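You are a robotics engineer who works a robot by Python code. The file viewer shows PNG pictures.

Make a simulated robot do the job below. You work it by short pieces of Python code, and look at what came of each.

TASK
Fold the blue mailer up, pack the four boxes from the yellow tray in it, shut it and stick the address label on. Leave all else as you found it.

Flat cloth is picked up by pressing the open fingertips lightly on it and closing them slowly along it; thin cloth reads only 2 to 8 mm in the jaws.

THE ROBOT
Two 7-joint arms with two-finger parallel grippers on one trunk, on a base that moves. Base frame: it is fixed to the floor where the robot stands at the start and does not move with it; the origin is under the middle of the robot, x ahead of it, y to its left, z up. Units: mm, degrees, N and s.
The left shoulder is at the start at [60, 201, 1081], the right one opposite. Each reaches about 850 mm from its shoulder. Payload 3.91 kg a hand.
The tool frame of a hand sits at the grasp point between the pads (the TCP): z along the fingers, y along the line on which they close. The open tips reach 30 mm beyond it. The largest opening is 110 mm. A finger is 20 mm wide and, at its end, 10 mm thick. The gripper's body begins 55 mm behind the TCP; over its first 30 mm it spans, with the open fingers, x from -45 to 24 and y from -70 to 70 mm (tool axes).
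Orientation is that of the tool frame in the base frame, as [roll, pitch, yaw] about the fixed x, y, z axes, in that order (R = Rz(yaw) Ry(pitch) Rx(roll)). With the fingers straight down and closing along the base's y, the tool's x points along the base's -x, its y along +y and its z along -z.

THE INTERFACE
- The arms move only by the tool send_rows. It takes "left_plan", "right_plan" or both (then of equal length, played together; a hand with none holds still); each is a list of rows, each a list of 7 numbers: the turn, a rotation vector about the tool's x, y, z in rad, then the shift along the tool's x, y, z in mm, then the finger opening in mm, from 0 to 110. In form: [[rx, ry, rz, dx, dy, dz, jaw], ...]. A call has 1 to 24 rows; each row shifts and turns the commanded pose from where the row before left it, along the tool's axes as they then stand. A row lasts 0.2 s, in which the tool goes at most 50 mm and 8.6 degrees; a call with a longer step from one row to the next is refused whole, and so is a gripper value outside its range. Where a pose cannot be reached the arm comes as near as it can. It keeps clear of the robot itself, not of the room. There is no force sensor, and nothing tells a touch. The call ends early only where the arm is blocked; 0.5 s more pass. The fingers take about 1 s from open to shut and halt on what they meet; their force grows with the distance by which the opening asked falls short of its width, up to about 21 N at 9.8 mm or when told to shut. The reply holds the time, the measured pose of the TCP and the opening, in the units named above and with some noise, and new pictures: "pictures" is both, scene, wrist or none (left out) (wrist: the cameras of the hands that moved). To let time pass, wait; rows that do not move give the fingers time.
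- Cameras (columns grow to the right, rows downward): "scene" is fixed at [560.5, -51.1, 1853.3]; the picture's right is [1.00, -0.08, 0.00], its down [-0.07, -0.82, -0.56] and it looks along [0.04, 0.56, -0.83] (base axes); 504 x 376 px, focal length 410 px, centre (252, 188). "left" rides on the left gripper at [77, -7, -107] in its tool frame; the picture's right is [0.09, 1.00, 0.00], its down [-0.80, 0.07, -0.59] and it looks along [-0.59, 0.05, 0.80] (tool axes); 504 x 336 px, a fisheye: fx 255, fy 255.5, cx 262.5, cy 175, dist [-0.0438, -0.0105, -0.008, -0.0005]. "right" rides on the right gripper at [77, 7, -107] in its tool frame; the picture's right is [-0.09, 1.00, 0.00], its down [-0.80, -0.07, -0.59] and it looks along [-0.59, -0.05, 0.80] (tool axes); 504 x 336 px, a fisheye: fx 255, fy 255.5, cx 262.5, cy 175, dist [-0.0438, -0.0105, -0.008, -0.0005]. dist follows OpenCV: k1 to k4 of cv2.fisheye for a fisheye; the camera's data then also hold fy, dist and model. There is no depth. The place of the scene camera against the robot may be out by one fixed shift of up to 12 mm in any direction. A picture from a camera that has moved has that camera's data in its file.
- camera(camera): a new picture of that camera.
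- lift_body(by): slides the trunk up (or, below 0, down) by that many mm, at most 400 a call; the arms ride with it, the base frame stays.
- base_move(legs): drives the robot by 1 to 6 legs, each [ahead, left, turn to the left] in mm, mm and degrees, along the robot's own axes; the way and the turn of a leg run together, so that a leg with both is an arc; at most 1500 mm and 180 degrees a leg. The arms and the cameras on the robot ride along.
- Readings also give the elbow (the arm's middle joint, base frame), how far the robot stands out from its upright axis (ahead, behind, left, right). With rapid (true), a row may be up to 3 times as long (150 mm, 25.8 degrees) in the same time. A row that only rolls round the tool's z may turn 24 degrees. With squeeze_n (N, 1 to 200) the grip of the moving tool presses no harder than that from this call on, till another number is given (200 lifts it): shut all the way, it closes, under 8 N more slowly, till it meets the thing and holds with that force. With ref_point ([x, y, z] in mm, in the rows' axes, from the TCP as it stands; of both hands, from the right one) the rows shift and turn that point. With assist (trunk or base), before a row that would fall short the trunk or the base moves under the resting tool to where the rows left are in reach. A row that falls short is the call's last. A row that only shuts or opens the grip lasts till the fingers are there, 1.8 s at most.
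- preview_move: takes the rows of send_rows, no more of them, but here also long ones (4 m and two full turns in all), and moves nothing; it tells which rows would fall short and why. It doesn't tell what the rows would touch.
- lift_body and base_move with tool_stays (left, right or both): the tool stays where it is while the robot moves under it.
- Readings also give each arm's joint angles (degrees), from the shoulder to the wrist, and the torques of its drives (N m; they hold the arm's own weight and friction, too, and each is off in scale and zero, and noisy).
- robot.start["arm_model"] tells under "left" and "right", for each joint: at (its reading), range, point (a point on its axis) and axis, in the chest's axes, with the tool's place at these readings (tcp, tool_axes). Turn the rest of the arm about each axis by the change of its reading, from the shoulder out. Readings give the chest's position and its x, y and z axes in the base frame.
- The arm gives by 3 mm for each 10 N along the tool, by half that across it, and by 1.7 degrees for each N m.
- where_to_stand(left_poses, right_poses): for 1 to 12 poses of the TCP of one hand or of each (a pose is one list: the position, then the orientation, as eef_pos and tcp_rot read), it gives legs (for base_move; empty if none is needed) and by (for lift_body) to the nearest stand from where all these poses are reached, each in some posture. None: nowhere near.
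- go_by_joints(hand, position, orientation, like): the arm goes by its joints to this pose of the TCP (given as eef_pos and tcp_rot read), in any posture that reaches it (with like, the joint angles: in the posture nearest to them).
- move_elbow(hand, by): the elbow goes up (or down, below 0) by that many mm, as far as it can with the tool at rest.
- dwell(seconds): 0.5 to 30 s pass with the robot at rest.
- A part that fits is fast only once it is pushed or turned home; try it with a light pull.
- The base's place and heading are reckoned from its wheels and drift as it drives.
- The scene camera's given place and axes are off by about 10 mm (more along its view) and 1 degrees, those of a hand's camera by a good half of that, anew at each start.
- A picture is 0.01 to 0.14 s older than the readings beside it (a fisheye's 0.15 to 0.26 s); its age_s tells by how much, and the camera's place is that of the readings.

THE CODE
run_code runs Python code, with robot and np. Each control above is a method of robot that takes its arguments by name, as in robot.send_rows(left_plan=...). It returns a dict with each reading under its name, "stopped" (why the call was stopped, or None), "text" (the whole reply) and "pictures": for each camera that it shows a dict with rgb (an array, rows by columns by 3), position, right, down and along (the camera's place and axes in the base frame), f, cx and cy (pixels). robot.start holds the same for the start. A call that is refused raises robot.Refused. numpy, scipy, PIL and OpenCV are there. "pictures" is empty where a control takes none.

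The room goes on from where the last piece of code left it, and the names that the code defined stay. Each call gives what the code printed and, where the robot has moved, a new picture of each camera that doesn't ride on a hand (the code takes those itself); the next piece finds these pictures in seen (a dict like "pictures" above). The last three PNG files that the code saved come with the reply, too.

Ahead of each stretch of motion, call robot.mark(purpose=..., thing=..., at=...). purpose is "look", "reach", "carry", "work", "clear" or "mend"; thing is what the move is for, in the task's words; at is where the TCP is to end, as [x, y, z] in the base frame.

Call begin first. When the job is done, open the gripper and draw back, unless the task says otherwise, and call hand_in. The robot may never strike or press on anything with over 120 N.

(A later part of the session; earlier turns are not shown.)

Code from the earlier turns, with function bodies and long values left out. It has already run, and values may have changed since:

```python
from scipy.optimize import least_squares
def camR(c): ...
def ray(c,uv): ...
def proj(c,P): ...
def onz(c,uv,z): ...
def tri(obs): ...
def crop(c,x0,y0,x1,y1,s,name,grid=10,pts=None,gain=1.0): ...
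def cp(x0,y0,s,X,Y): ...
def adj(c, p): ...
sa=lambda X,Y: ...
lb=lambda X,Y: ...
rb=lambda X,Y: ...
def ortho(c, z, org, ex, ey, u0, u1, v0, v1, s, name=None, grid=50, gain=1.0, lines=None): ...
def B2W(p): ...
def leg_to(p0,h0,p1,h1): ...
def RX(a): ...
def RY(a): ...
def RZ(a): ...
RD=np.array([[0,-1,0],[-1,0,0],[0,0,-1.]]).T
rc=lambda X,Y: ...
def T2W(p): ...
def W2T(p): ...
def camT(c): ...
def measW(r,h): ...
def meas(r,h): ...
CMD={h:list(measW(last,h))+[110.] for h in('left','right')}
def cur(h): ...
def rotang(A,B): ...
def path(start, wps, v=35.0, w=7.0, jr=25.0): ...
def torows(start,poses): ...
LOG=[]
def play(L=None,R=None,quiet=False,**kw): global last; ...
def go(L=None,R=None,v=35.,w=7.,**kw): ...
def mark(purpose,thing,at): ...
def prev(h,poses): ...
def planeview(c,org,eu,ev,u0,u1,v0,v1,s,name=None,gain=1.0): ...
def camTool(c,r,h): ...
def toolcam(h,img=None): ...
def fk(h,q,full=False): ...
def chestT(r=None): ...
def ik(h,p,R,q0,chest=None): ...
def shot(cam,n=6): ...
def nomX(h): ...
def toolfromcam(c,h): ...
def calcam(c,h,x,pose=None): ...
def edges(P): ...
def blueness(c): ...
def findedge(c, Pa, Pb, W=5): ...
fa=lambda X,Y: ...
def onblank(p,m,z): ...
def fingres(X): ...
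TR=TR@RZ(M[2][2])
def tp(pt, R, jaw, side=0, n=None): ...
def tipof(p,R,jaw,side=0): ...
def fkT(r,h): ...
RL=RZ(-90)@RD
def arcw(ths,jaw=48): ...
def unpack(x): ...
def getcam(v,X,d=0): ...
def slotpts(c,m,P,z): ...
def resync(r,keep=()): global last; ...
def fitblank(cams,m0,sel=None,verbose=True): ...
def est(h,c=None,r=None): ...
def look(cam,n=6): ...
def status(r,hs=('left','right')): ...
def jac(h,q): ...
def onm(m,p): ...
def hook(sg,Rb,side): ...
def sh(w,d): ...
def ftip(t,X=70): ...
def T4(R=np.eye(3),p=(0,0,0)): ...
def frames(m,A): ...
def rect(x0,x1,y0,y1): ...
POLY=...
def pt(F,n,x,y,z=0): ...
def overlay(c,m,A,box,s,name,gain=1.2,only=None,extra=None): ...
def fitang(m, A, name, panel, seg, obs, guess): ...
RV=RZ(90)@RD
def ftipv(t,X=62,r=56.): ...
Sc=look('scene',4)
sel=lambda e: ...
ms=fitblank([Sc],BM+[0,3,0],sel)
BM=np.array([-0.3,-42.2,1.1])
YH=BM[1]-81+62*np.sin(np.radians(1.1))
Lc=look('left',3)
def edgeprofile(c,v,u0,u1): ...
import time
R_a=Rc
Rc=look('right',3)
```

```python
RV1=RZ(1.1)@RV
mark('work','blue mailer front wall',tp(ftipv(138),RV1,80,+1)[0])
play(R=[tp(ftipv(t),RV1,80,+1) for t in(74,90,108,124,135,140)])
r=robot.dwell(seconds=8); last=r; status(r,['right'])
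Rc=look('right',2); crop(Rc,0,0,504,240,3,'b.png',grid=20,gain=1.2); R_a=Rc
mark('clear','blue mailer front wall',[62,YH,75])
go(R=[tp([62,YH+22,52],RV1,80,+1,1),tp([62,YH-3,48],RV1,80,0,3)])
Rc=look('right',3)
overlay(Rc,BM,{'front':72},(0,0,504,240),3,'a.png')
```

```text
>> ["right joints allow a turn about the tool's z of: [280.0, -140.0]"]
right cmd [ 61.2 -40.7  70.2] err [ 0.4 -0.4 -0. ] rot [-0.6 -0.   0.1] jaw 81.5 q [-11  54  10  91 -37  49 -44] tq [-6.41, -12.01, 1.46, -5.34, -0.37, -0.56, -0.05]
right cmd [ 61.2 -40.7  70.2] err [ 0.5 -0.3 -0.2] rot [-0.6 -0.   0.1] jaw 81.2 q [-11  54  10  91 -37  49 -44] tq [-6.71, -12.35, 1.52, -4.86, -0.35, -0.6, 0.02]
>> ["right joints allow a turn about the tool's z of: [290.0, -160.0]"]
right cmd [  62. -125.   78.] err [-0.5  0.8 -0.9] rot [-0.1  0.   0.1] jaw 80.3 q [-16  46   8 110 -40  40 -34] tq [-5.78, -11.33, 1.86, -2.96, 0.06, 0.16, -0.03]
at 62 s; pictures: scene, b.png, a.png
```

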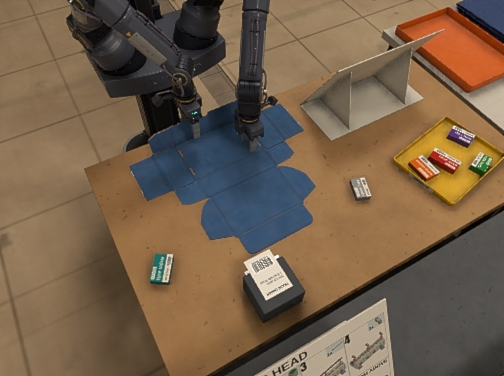

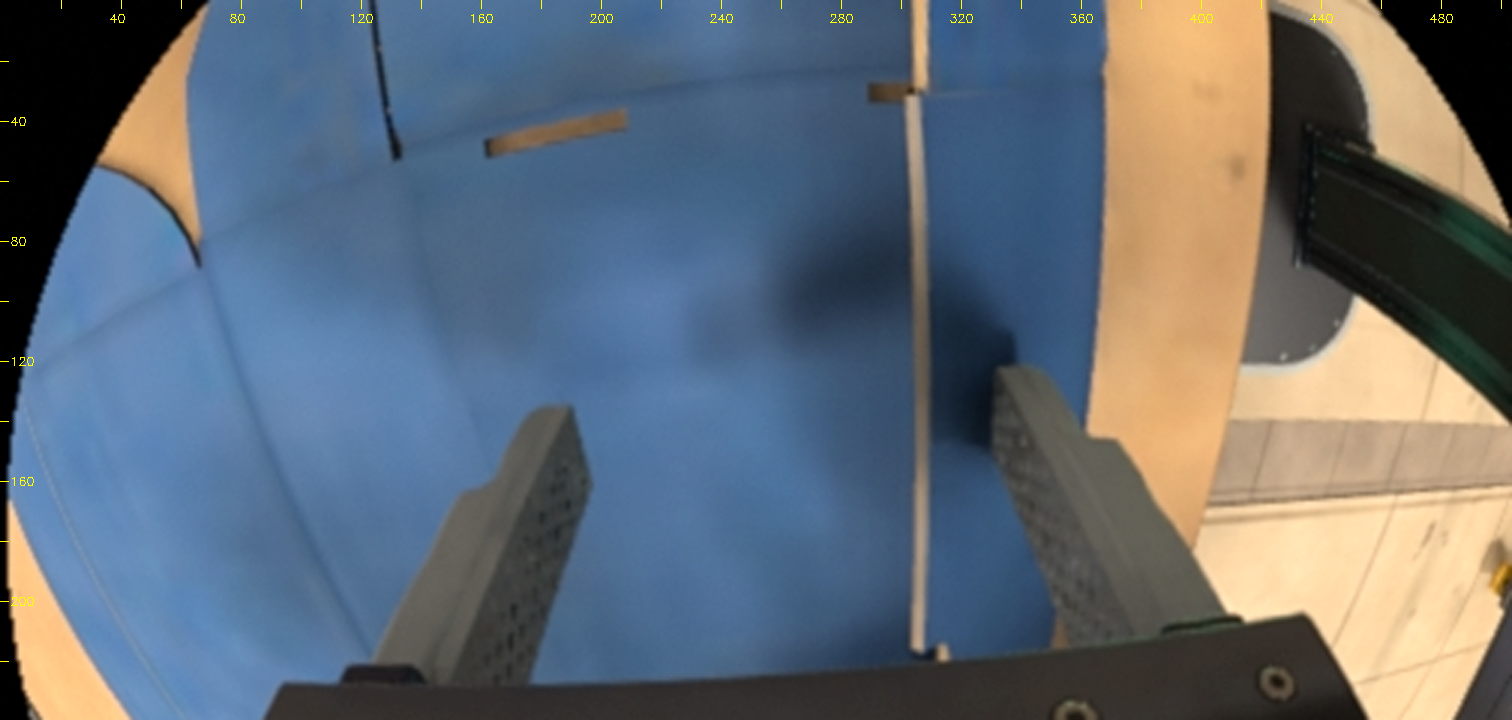

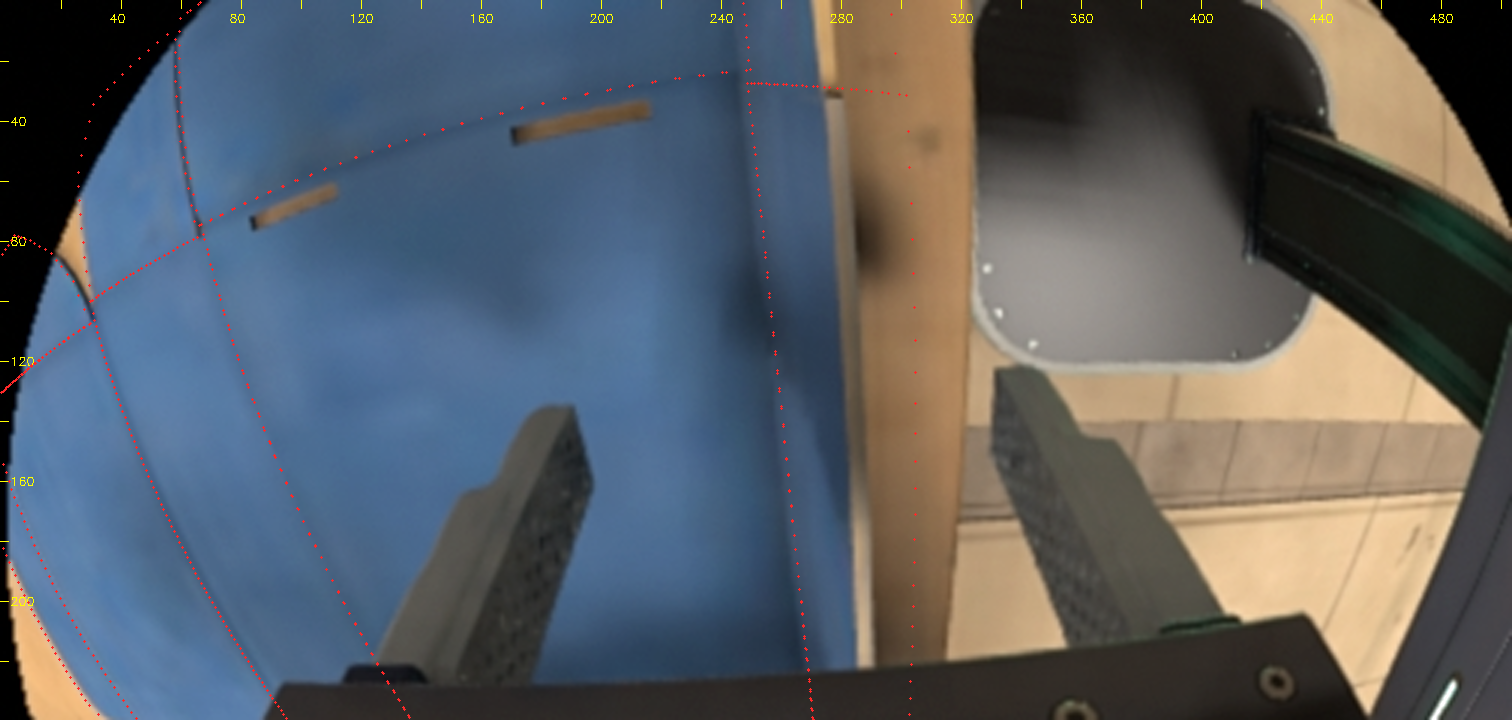

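```python
print(fitang(BM,{},'front','front',[(-100,76.3),(100,76.3)],[(R_a,rc(908,150)),(R_a,rc(913,450))],130))
print(fitang(BM,{},'front','front',[(-100,76.3),(100,76.3)],[(Rc,rc(829,150)),(Rc,rc(844,450))],70))
mark('work','blue mailer front wall',tp(ftipv(138),RV1,80,+1)[0])
play(R=[tp(ftipv(t),RV1,80,+1) for t in(82,102,122,136,143)])
r=robot.dwell(seconds=18); last=r; status(r,['right'])
R_a=look('right',2)
mark('clear','blue mailer front wall',[62,YH,75])
go(R=[tp([62,YH+22,52],RV1,80,+1,1),tp([62,YH-3,48],RV1,80,0,3)])
Rc=look('right',3)
overlay(Rc,BM,{'front':90},(0,0,504,240),3,'a.png'); overlay(R_a,BM,{'front':137},(0,0,504,240),3,'b.png')
```

```text
(138.7602910060325, array([ 0.2, -0.2]))
(80.60226097189347, array([ 0.3, -0.3]))
>> ["right joints allow a turn about the tool's z of: [280.0, -140.0]"]
right cmd [ 61.2 -38.7  68. ] err [-0.5 -0.9  1.1] rot [-0.7  0.1  0.1] jaw 81.1 q [-11  54  10  91 -37  49 -45] tq [-5.64, -11.97, 0.98, -5.58, -0.58, -0.68, -0.03]
right cmd [ 61.2 -38.7  68. ] err [-0.4 -0.6  0.5] rot [-0.6  0.1  0.1] jaw 81.4 q [-11  54  10  91 -37  49 -45] tq [-6.33, -12.32, 1.16, -5.08, -0.5, -0.62, -0.01]
>> ["right joints allow a turn about the tool's z of: [290.0, -160.0]"]
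right cmd [  62. -125.   78.] err [-0.6  0.5  0.4] rot [0.  0.  0.1] jaw 80.3 q [-16  46   8 110 -40  40 -34] tq [-5.64, -10.23, 1.9, -3.67, 0.05, 0.13, -0.03]
at 83 s; pictures: scene, a.png, b.png
```

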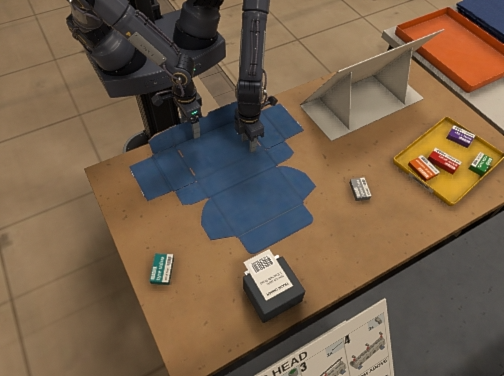

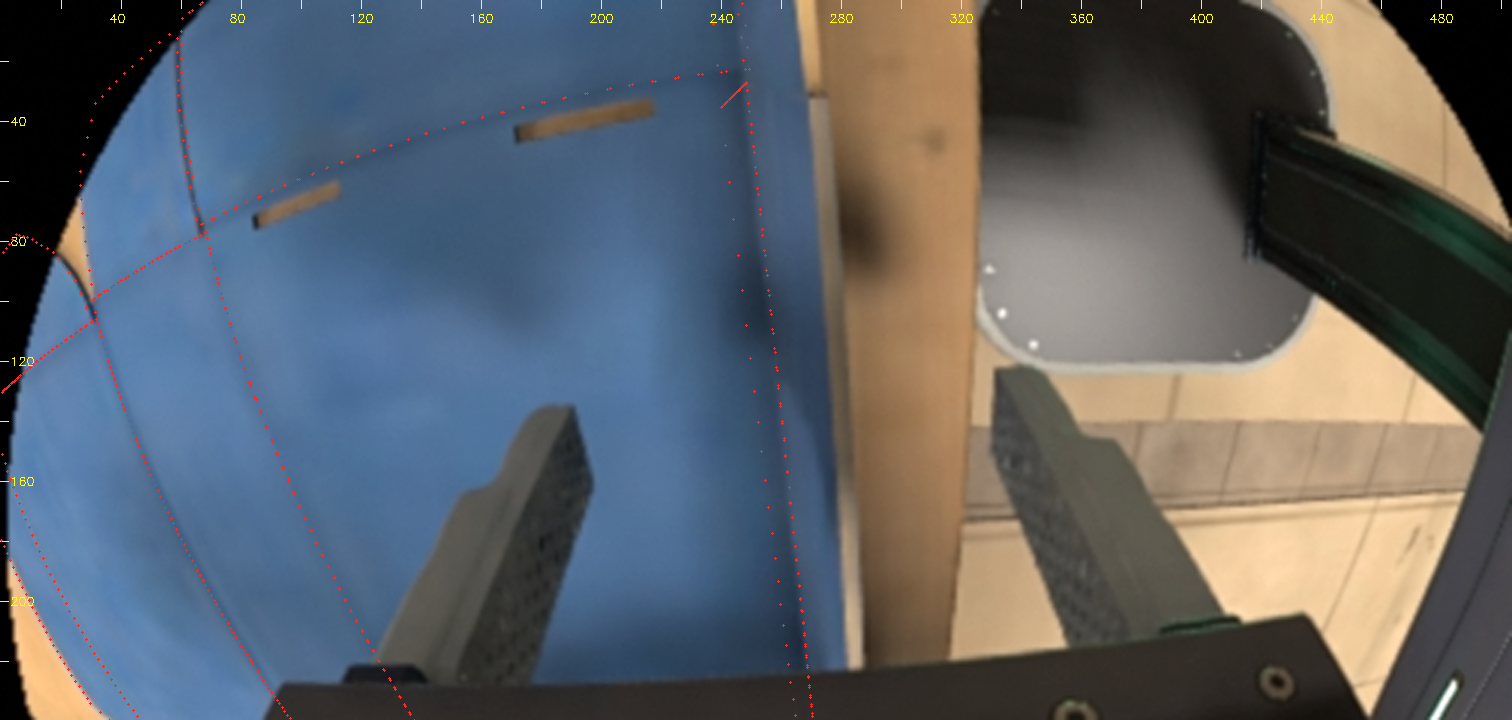

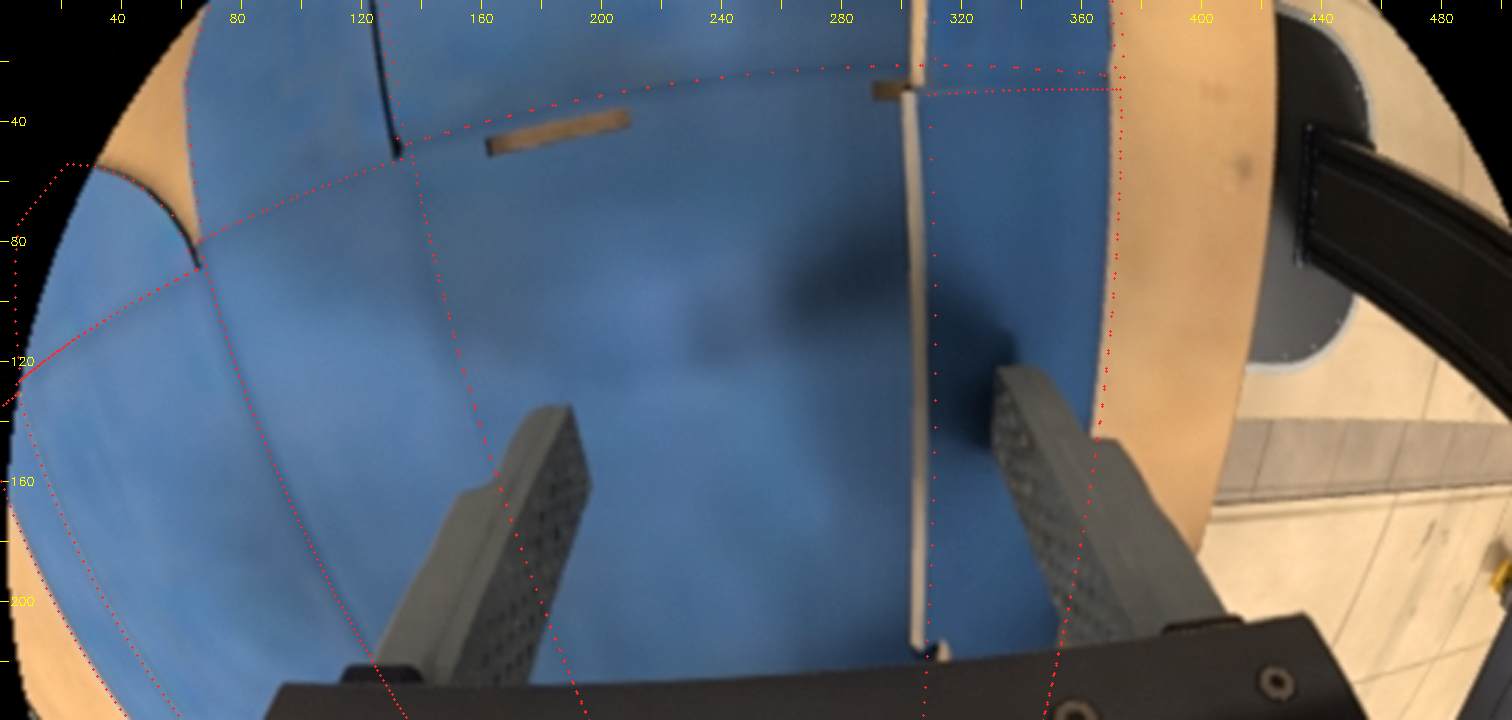

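```python
print(fitang(BM,{},'front','front',[(-100,76.3),(100,76.3)],[(Rc,rc(812,150)),(Rc,rc(833,450))],70))
import io,contextlib
def play(L=None,R=None,quiet=False,**kw):
    global last
    seq={h:q for h,q in(('left',L),('right',R)) if q}
    n=max(len(q) for q in seq.values())
    seq={h:list(q)+[q[-1]]*(n-len(q)) for h,q in seq.items()}
    nch=int(np.ceil(n/24)); cuts=np.linspace(0,n,nch+1).round().astype(int)
    for a,b in zip(cuts[:-1],cuts[1:]):
        args={h+'_plan':torows(cur(h),q[a:b]) for h,q in seq.items()}
        r=robot.send_rows(**args,**kw); last=r; LOG.append(r)
        for h,q in seq.items(): CMD[h]=[T2W(q[b-1][0]),TR@q[b-1][1],float(q[b-1][2])]
        extra=[l for l in r['text'].split('\n') if not l.startswith(('time','left_','right_','trunk travel','robot x','stands out','chest ','left joints allow','right joints allow'))]
        if extra: print('>>',extra)
        bad=[h for h in seq if np.linalg.norm(meas(r,h)[0]-cur(h)[0])>16 or rotang(meas(r,h)[1],cur(h)[1])>5]
        if r['stopped'] or bad:
            print('STOPPED',r['stopped'],bad); status(r,seq.keys())
            for h in (seq if r['stopped'] else bad):
                p,R_=est(h); CMD[h]=[T2W(p),TR@R_,CMD[h][2]]
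            raise RuntimeError('stopped')
    if not quiet: status(r,seq.keys())
    return r
mark('carry','blue mailer',[62,YH-100,70])
go(R=[tp([62,YH-1.5,40],RV1,14,0,2),(None,None,0,1)],squeeze_n=10,quiet=True)
print(last['right_gripper_width'])
m2=np.array([0,-140,0.]); pr,Rr,_=cur('right'); c0=np.r_[BM[:2],0]
pr2=RZ(m2[2]-BM[2])@(pr-c0)+np.r_[m2[:2],0]
qL=path(cur('left'),[tp([-88,-2,22],RL,50,0,1),tp([-88,-70,40],RD,80)],w=8.3)
qR=[cur('right')]*2+path(cur('right'),[(pr2,RZ(m2[2]-BM[2])@Rr,0,8)])
prev('left',qL); prev('right',qR)
play(qL,qR)
Sc=look('scene',4); Lc=look('left',3); Rc=look('right',3)
ms=fitblank([Sc],m2,sel); ml=fitblank([Lc],m2,sel); mr=fitblank([Rc],m2,sel)
overlay(Sc,ms,{'front':90},(90,50,320,240),6,'b.png'); overlay(Lc,ms,{'front':90},(0,0,504,240),3,'a.png')
```

```text
(81.79339793387769, array([ 0.1, -0.1]))
2.6
left preview: every row is in reach
right preview: every row is in reach
left cmd [-88. -70.  70.] err [-1.5  0.9 -0. ] rot [ 0.1 -0.3 -0.1] jaw 80.0 q [-27  49 -18 101  -9  36  21] tq [-4.89, -13.58, 0.51, -3.67, -0.08, 0.08, -0.03]
right cmd [  60.7 -222.5   70. ] err [0.1 0.9 0.1] rot [ 0.2 -0.  -0.2] jaw 2.6 q [-28  42   2 128 -44  28 -16] tq [-5.68, -8.31, 0.98, -2.64, -0.04, -0.08, 0.03]
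blank [   2.  -141.9   -0.1] 51 0.45
blank [   1.8 -139.     0.8] 23 0.59
blank [   2.  -144.2   -0.1] 13 2.06
at 90 s; pictures: scene, b.png, a.png
```

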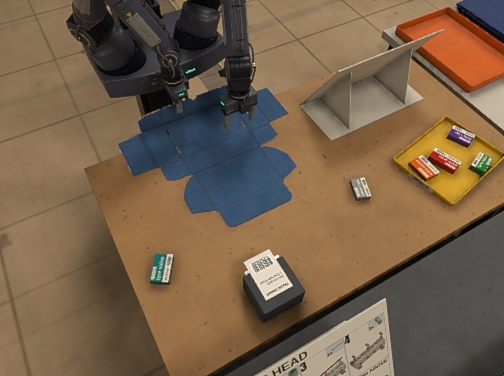

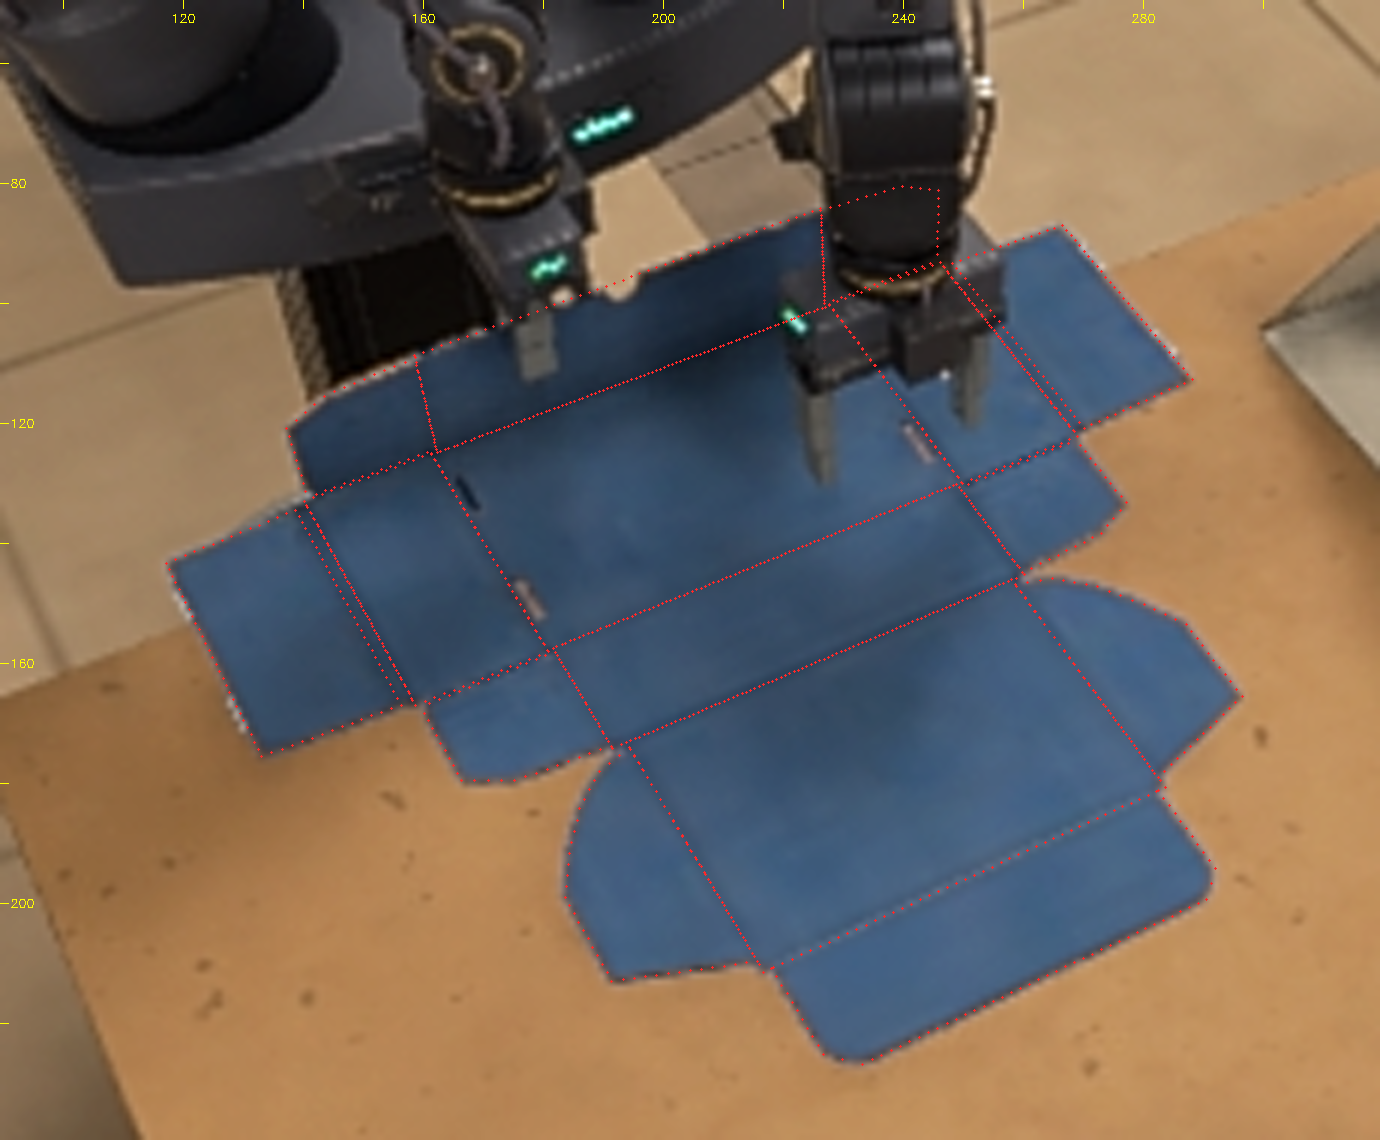

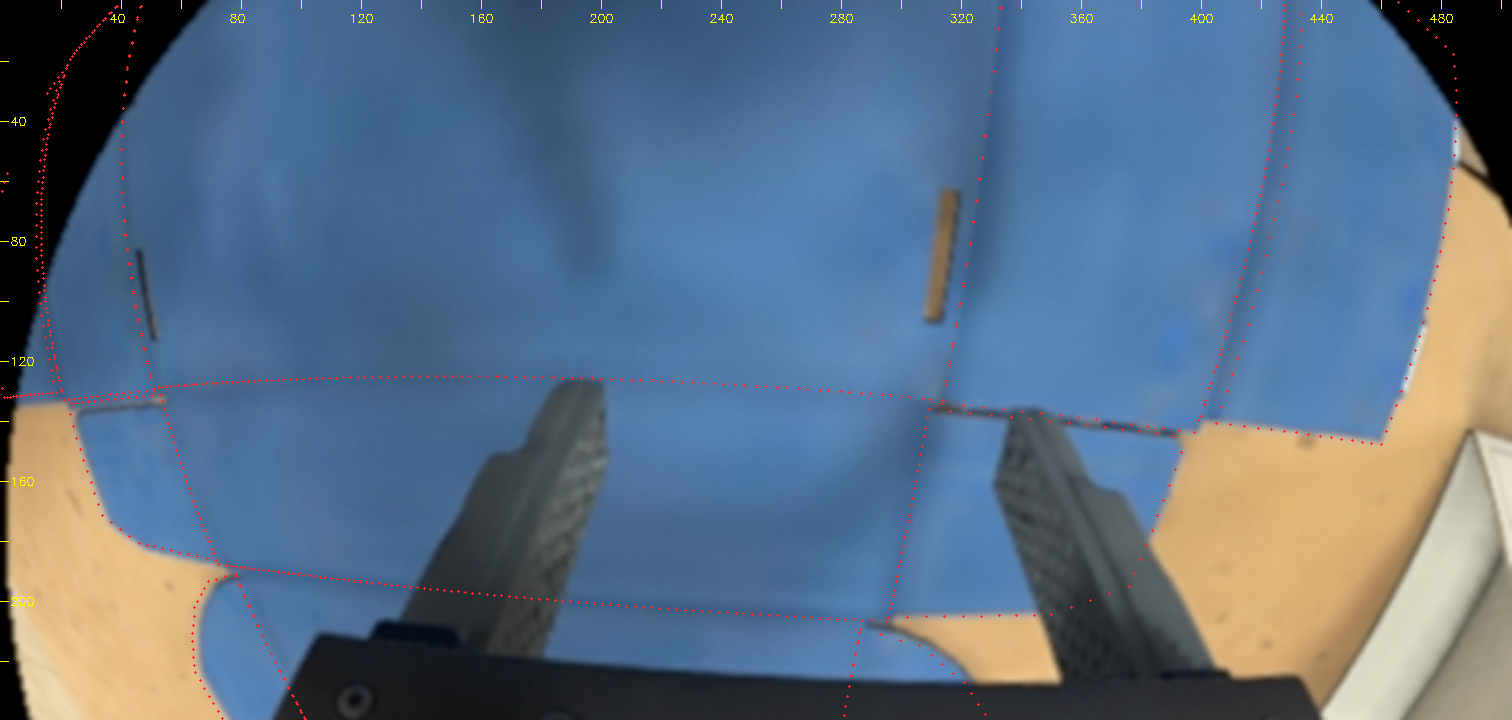

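```python
def boxpts(x,y,z,d=7):
    ax=[np.linspace(a,b,max(2,int(abs(b-a)/d)+2)) for a,b in(x,y,z)]; Pp=np.stack(np.meshgrid(*ax,indexing='ij'),-1); m=np.zeros(Pp.shape[:3],bool)
    m[[0,-1]]=1; m[:,[0,-1]]=1; m[:,:,[0,-1]]=1; return Pp[m]
def cyl(r,z0,z1): return np.array([[r*np.cos(a),r*np.sin(a),z] for a in np.linspace(0,6.28,28) for z in np.linspace(z0,z1,7)])
BODY=np.vstack([boxpts((-45,24),(-70,70),(-85,-55),9),boxpts((-45,30),(-68,68),(-120,-85),10)])
WR=np.vstack([cyl(45,-170,-120),cyl(55,-240,-175)])
CAMP=np.vstack([boxpts((72,112),(-22,22),(-142,-100),12),boxpts((30,90),(-12,12),(-165,-135),12)])
def handparts(pose):
    p,R,j=pose[:3]; out={}
    for sg,nm in((1,'f+'),(-1,'f-')):
        a=np.vstack([boxpts((-10,10),(j/2,j/2+10),(-10,30),5),boxpts((-10,10),(j/2,j/2+15),(-55,-10),6)]); a[:,1]*=sg; out[nm]=a@R.T+p
    for nm,a in(('body',BODY),('wrist',WR),('cam',CAMP)): out[nm]=a@R.T+p
    return out
def polydist(Fm,poly,Pw):
    q=(Pw-Fm[:3,3])@Fm[:3,:3]; pl=np.array(poly,float)
    if np.any(pl[0]!=pl[-1]): pl=np.vstack([pl,pl[0]])
    a,b=pl[:-1],pl[1:]; e=b-a; d=q[:,None,:2]-a; t=np.clip((d*e).sum(-1)/(e*e).sum(-1),0,1)
    dd=np.linalg.norm(d-t[...,None]*e,axis=-1).min(1); cr=e[:,0]*d[...,1]-e[:,1]*d[...,0]; ins=(cr>=0).all(1)|(cr<=0).all(1)
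    dz=np.maximum(np.abs(q[:,2]+1.3)-1.3,0); return np.where(ins,dz,np.hypot(dd,dz))
SIGN=T4(np.array([[1,0,0],[0,.5,.866],[0,-.866,.5]]).T,(0,-80,0)); YE=-170.
def clear(pose,m,A,thr=8,other=None,skip=()):
    F=frames(m,A); hp=handparts(pose); out=[]
    for nm,Pw in hp.items():
        for n,poly in POLY.items():
            if (nm,n) in skip: continue
            d=polydist(F[n],poly,Pw).min()
            if d<thr: out.append('%s-%s %.0f'%(nm,n,d))
        d=polydist(SIGN,rect(-762,-339,0,302),Pw).min()
        if d<25: out.append('%s-SIGN %.0f'%(nm,d))
        on=Pw[:,1]>YE
        if on.any() and Pw[on,2].min()<(thr if nm[0]!='f' else 1): out.append('%s-TABLE %.0f'%(nm,Pw[on,2].min()))
    if other is not None:
        from scipy.spatial import cKDTree
        d=cKDTree(np.vstack(list(handparts(other).values()))).query(np.vstack(list(hp.values())))[0].min()
        if d<30: out.append('HAND %.0f'%d)
    return out
def check(poses,m,A,other=None,thr=8,step=1):
    for i in range(0,len(poses),step):
        o=clear(poses[i],m,A[i] if isinstance(A,list) else A,thr,None if other is None else other[min(i,len(other)-1)])
        if o: print(i,o)
def tiltB(t): return T4(p=(0,YE,0))@T4(RX(t))@T4(p=(0,-YE,0))
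BM=np.array([2.,-141.5,0.])
RDU=RY(62)@RD
qR=path(cur('right'),[(None,None,34,1),(cur('right')[0]+[10,-2,62],None,34,2),tp([200,-60,105],RZ(40)@RY(30)@RD,40,0),tp([228,108,52],RDU,44,-1)],v=42,w=8)
qL=[cur('left')]*6+path(cur('left'),[tp([-68,-204,20],RD,80,0,5),tp([-68,-205,3],RD,80,0,2),tp([-68,-205,-7.5],RD,80,0,4)])
print(len(qR),len(qL)); prev('right',qR); prev('left',qL)
check(qR,BM,[{'front':82} if i<14 else {'front':82,'B':tiltB(22),'back':-12,'lid':-7} for i in range(len(qR))],qL)
print('L'); check(qL[6:14],BM,{'front':82})
# reach of the later lid poses
q0=np.array([0,70,0,55,-60,70,60.])
for c1,e in((0,0),(45,25),(90,55),(140,88)):
    F=frames(BM,{'back':c1,'lid':e-c1,'dR':28}); Rm=RX(e)@RDU; p=tp(pt(F,'dR',12,101,-1.3),Rm,0)[0]
    q0,er=ik('right',p,Rm,q0); print(c1,p,q0,round(er,1))
```

```text
18 17
right preview: every row is in reach
left preview: every row is in reach
0 ['f+-front 4']
1 ['f+-front 5']
L
6 ['f+-base 1', 'f+-front 8', 'f+-oL 8', 'f--base 1', 'f--front 8']
7 ['f+-base 0', 'f+-front 8', 'f+-oL 8', 'f--base 0', 'f--front 8']
0 [156.  116.8  21. ] [ 32.1  90.6  57.3  37.3 -19.4  74.3 -12.6] 0.0
45 [156.   77.1 115.9] [ 48.2  78.3  66.9  73.5 -24.6  51.1 -20.8] 0.0
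90 [156.  -17.8 172.1] [ 69.   78.1  78.6 106.2 -35.3  30.9 -35.4] 0.0
140 [ 156. -134.  153.] [ 94.4 100.1  78.9 127.  -48.9  29.5 -69. ] 0.0
at 90 s; pictures: scene
```

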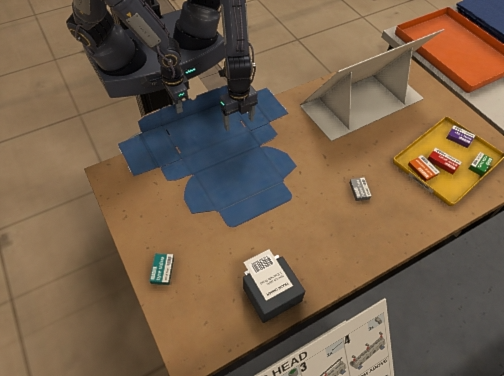

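```python
mark('reach','blue mailer lid flap',qR[-1][0])
play(qL,qR)
Sc=look('scene',6); Lc=look('left',3); Rc=look('right',3)
A={'front':82,'B':tiltB(22),'back':-12,'lid':-7}
overlay(Sc,BM,A,(90,50,320,240),6,'b.png'); overlay(Lc,BM,A,(0,0,504,240),3,'a.png'); overlay(Rc,BM,A,(0,0,504,240),3,'c.png')
```

```text
left cmd [ -68.  -205.    22.5] err [-0.5  0.1  1.4] rot [ 0.2 -0.  -0.4] jaw 80.0 q [-39  52 -21 126  -9  12  32] tq [-3.89, -9.69, 0.19, -1.27, 0.05, -0.14, 0.01]
right cmd [244.2 108.   85.5] err [-0.8  0.5 -0.1] rot [ 0.1  0.1 -0. ] jaw 43.1 q [ 27  75  15  36  25  86 -26] tq [-9.29, -16.74, 2.08, -4.36, 0.74, 0.48, 0.09]
at 96 s; pictures: scene, b.png, a.png, c.png
```

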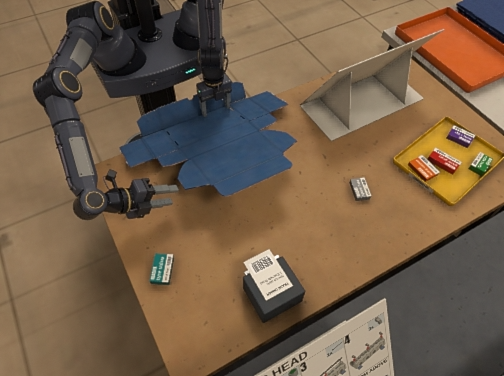

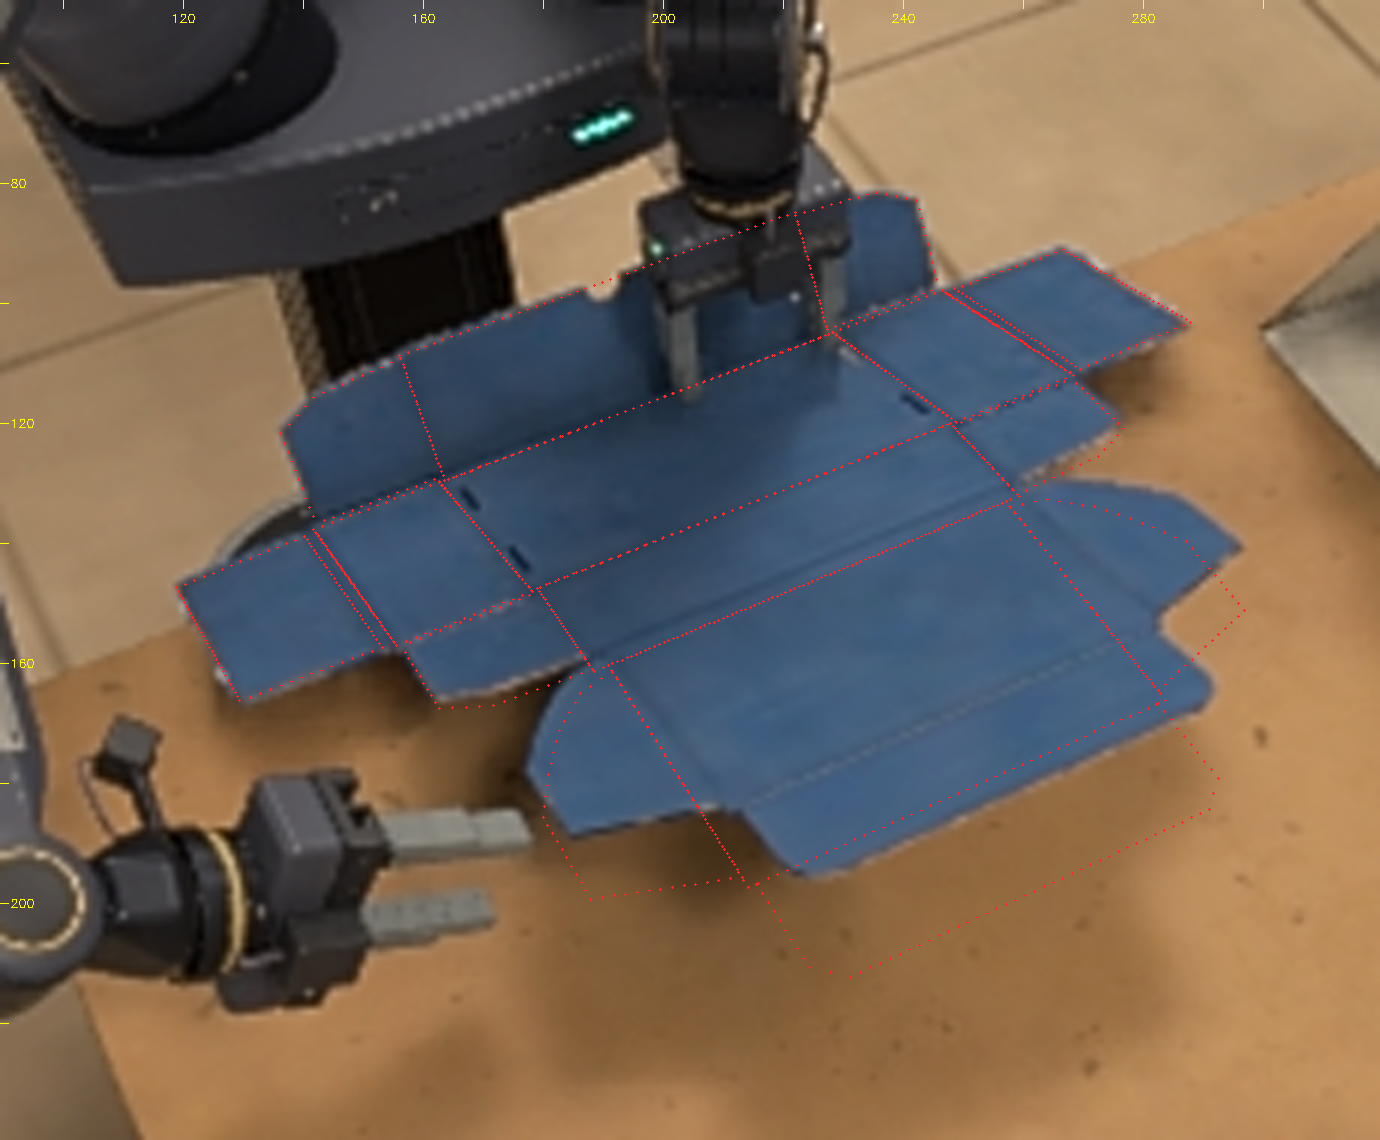

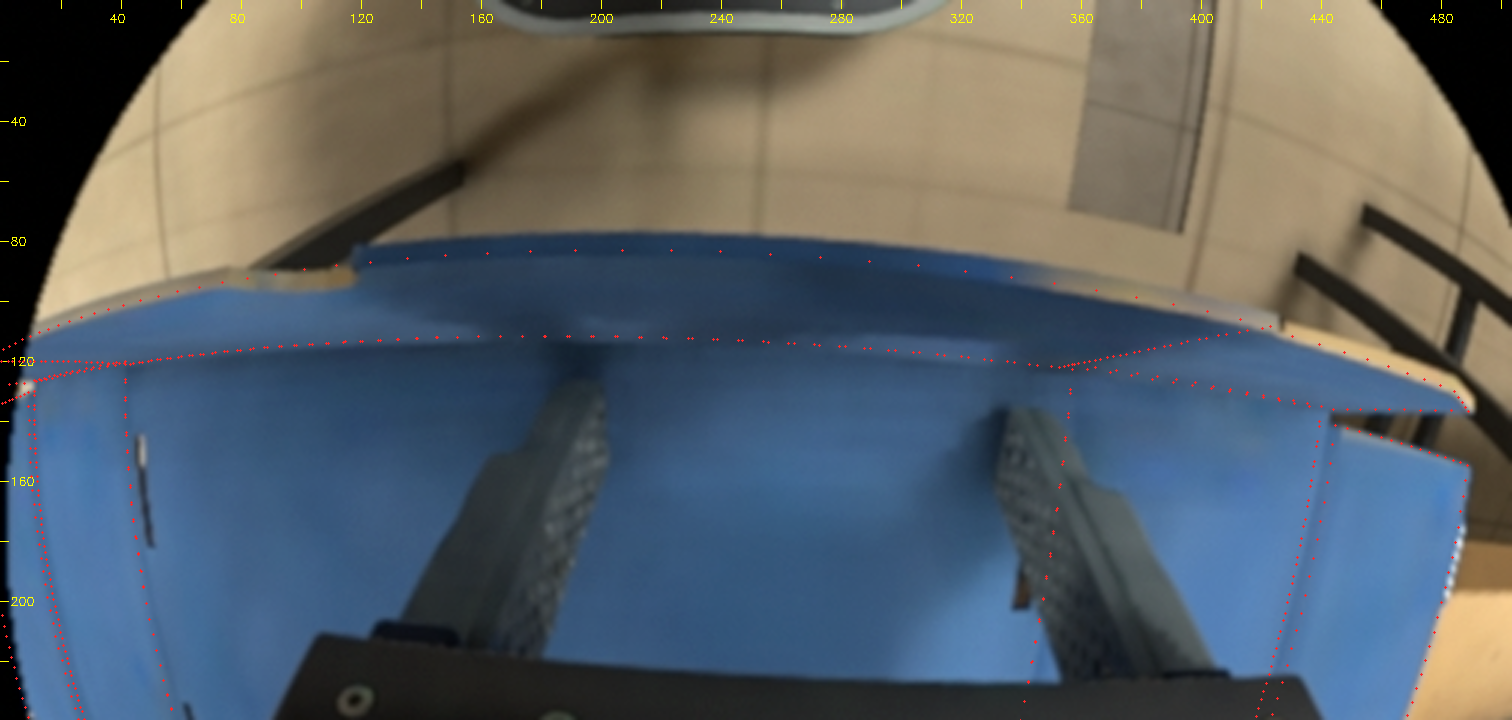

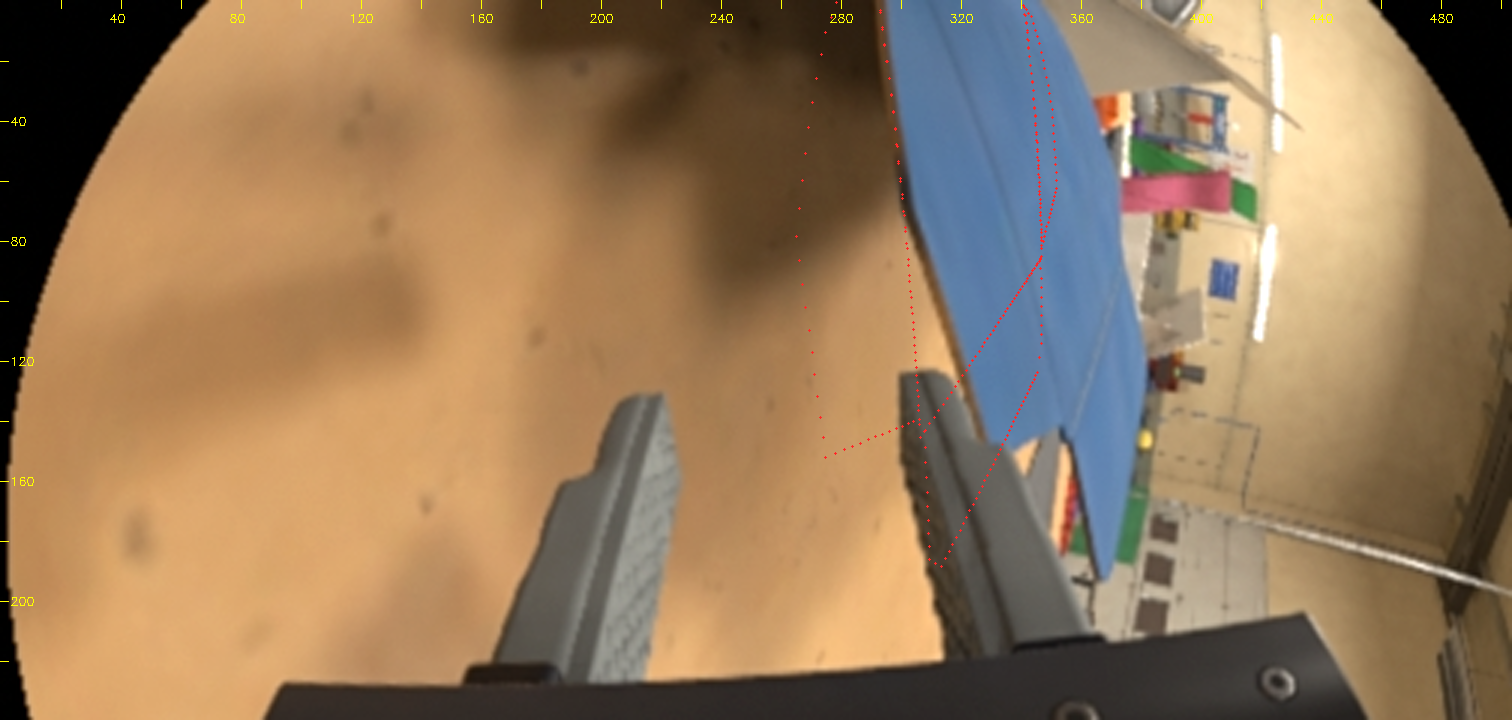

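```python
def mkstate(m,A,v):
    m=np.array(m,float); A=dict(A)
    for k,a in v.items():
        if k in('mx','my','ma'): m[('mx','my','ma').index(k)]=a
        elif k=='tilt': A['B']=tiltB(a)
        else: A[k]=a
    return m,A
def fitstate(m,A,free,pts,lines=(),prior=None):
    ks=list(free); x0=np.array([free[k] for k in ks],float)
    def f(x):
        mm,AA=mkstate(m,A,dict(zip(ks,x))); F=frames(mm,AA); r=[]
        for c,uv,n,xy in pts:
            d=ray(c,uv)[0]; v=pt(F,n,*xy)-c['position']; r+=list(np.cross(d,v)/(1.5 if not c.get('model') else 1.0))
        for c,uv,n,a,b in lines:
            p,q_=pt(F,n,*a),pt(F,n,*b); d=ray(c,uv)[0]; nn=np.cross(d,q_-p); r.append((p-c['position'])@nn/np.linalg.norm(nn)/(1.5 if not c.get('model') else 1.0))
        return np.r_[r,(x-x0)/np.array([(prior or {}).get(k,100) for k in ks])]
    s_=least_squares(f,x0,loss='soft_l1'); v=dict(zip(ks,s_.x)); print({k:round(float(a),1) for k,a in v.items()},'rms',np.std(s_.fun).round(2),'max',np.abs(s_.fun).max().round(1))
    return mkstate(m,A,v)
sc=lambda X,Y:cp(90,50,6,X,Y)
pts=[(Sc,sc(572,835),'dR',(67.6,129)),(Sc,sc(527,772),'dR',(67.6,73)),(Sc,sc(1242,548),'dL',(67.6,129)),(Sc,sc(1175,495),'dL',(67.6,73)),
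(Sc,sc(177,585),'iR',(76,-75)),(Sc,sc(241,702),'iR',(76,75)),(Sc,sc(1063,249),'iL',(76,-75)),(Sc,sc(1191,324),'iL',(76,75)),(Sc,sc(830,877),'tuck',(98,69)),
(Rc,rc(911,203),'dR',(67.6,73)),(Rc,rc(1064,428),'dR',(0,153)),(Rc,rc(1108,578),'tuck',(112,55))]
m,A=fitstate(BM,{'front':82},dict(mx=2,my=-141.5,ma=0,tilt=22,back=-3,lid=-3,dR=0,tuck=0),pts,prior=dict(dR=2,tuck=2))
F=frames(m,A); print(pt(F,'dR',10,101),pt(F,'dR',67.6,101),pt(F,'lid',0,0))
overlay(Rc,m,A,(0,0,504,240),3,'c.png')
```

```text
{'mx': 2.4, 'my': -141.7, 'ma': -0.3, 'tilt': 21.4, 'back': -3.0, 'lid': -0.3, 'dR': -0.3, 'tuck': 1.5} rms 0.9 max 2.3
[130.1  98.7  97.2] [187.7  98.5  96.9] [ 3.3  3.3 66.1]
at 96 s; pictures: c.png
```

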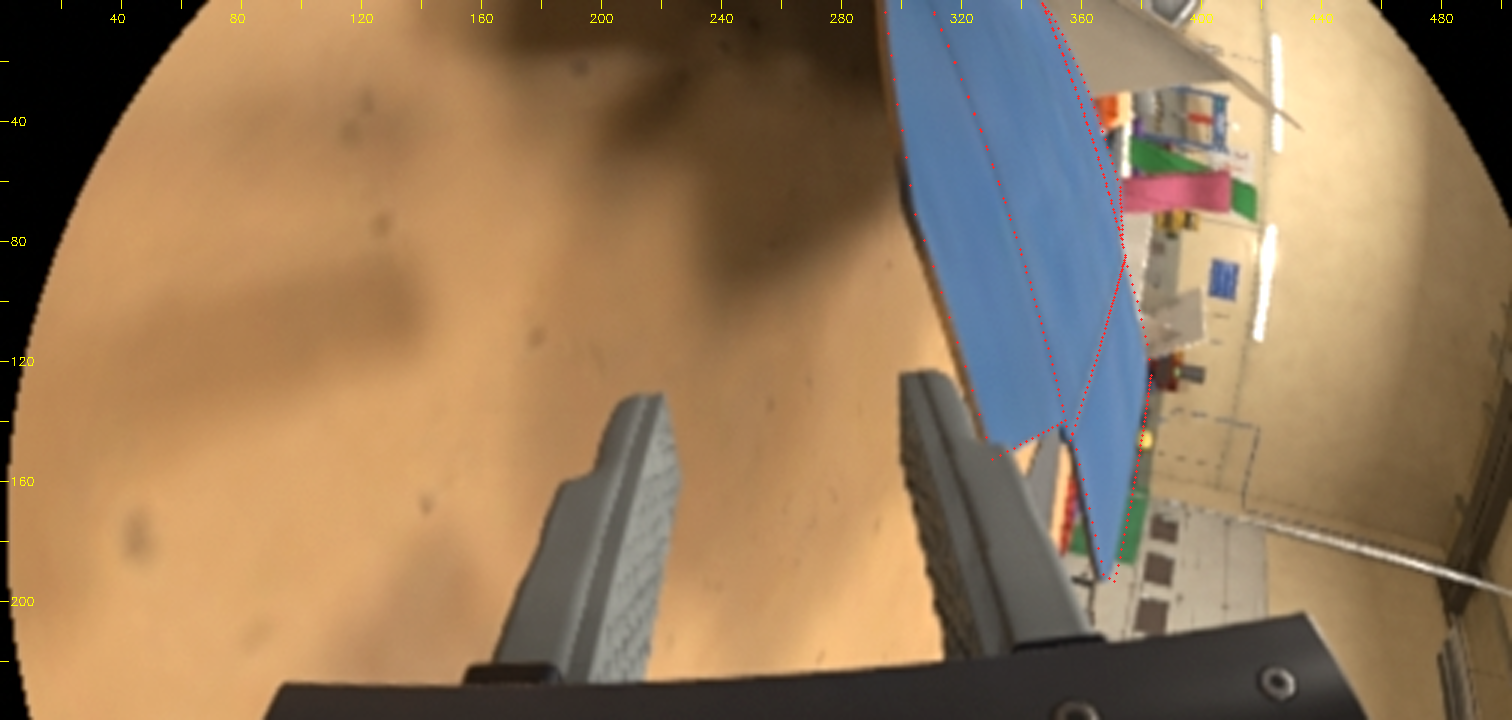

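```python
RH=RY(90)@RD
def lidgrip(F,jaw,d=2.): return tp(pt(F,'dR',d,101,-1.3),F['lid'][:3,:3]@RH,jaw)
g=lidgrip(F,40); pre=lidgrip(F,44,88)
q=path(cur('right'),[pre,g+(3,)],w=8)
prev('right',q); check(q,m,A,[cur('left')])
# later states
def lidpose(my,t,c1,e): 
    A_={'front':82,'B':tiltB(t),'back':c1,'lid':e-c1-t}; m_=np.array([2.4,my,0.]); return lidgrip(frames(m_,A_),0),m_,A_
later=[lidpose(-119,11,2,30),lidpose(-119,0,35,30),lidpose(-119,0,70,50),lidpose(-119,0,100,70),lidpose(-119,0,139,89)]
for p_,m_,A_ in later: print(p_[0],clear(p_,m_,A_,skip=[('f+','dR'),('f-','dR'),('f+','lid'),('f-','lid')]))
prev('right',q+path(g,[l[0] for l in later],w=12))
```

```text
right preview: every row is in reach
[150.7 121.6  94.1] []
[150.7 112.6  95.5] []
[150.7  54.  150.6] []
[150.7 -15.5 172. ] []
[150.7 -92.5 153.4] []
right preview: every row is in reach
at 96 s; pictures: scene
```

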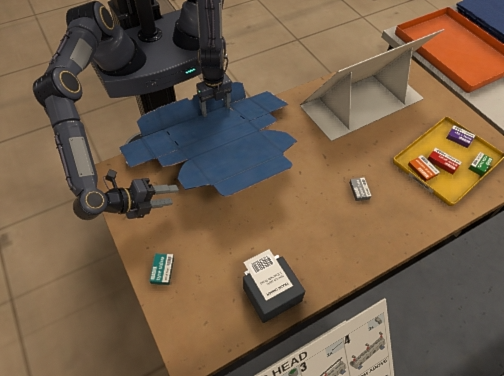

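```python
mark('reach','blue mailer lid flap',g[0])
play(R=q,quiet=True)
Rc=look('right',2); overlay(Rc,m,A,(0,0,504,240),3,'a.png')
go(R=[(None,None,0,1)],squeeze_n=200)
Rc=look('right',3); Sc=look('scene',4)
overlay(Rc,m,A,(0,0,504,240),3,'b.png'); overlay(Sc,m,A,(90,50,320,240),6,'c.png')
```

```text
right cmd [152.1  99.   96. ] err [-1.  -0.7 -0.4] rot [-0.3 -0.  -0. ] jaw 2.6 q [ 29  84  29  41  36  85 -49] tq [-9.0, -16.14, 2.98, -2.52, 0.82, 0.72, 0.04]
at 100 s; pictures: scene, a.png, b.png, c.png
```

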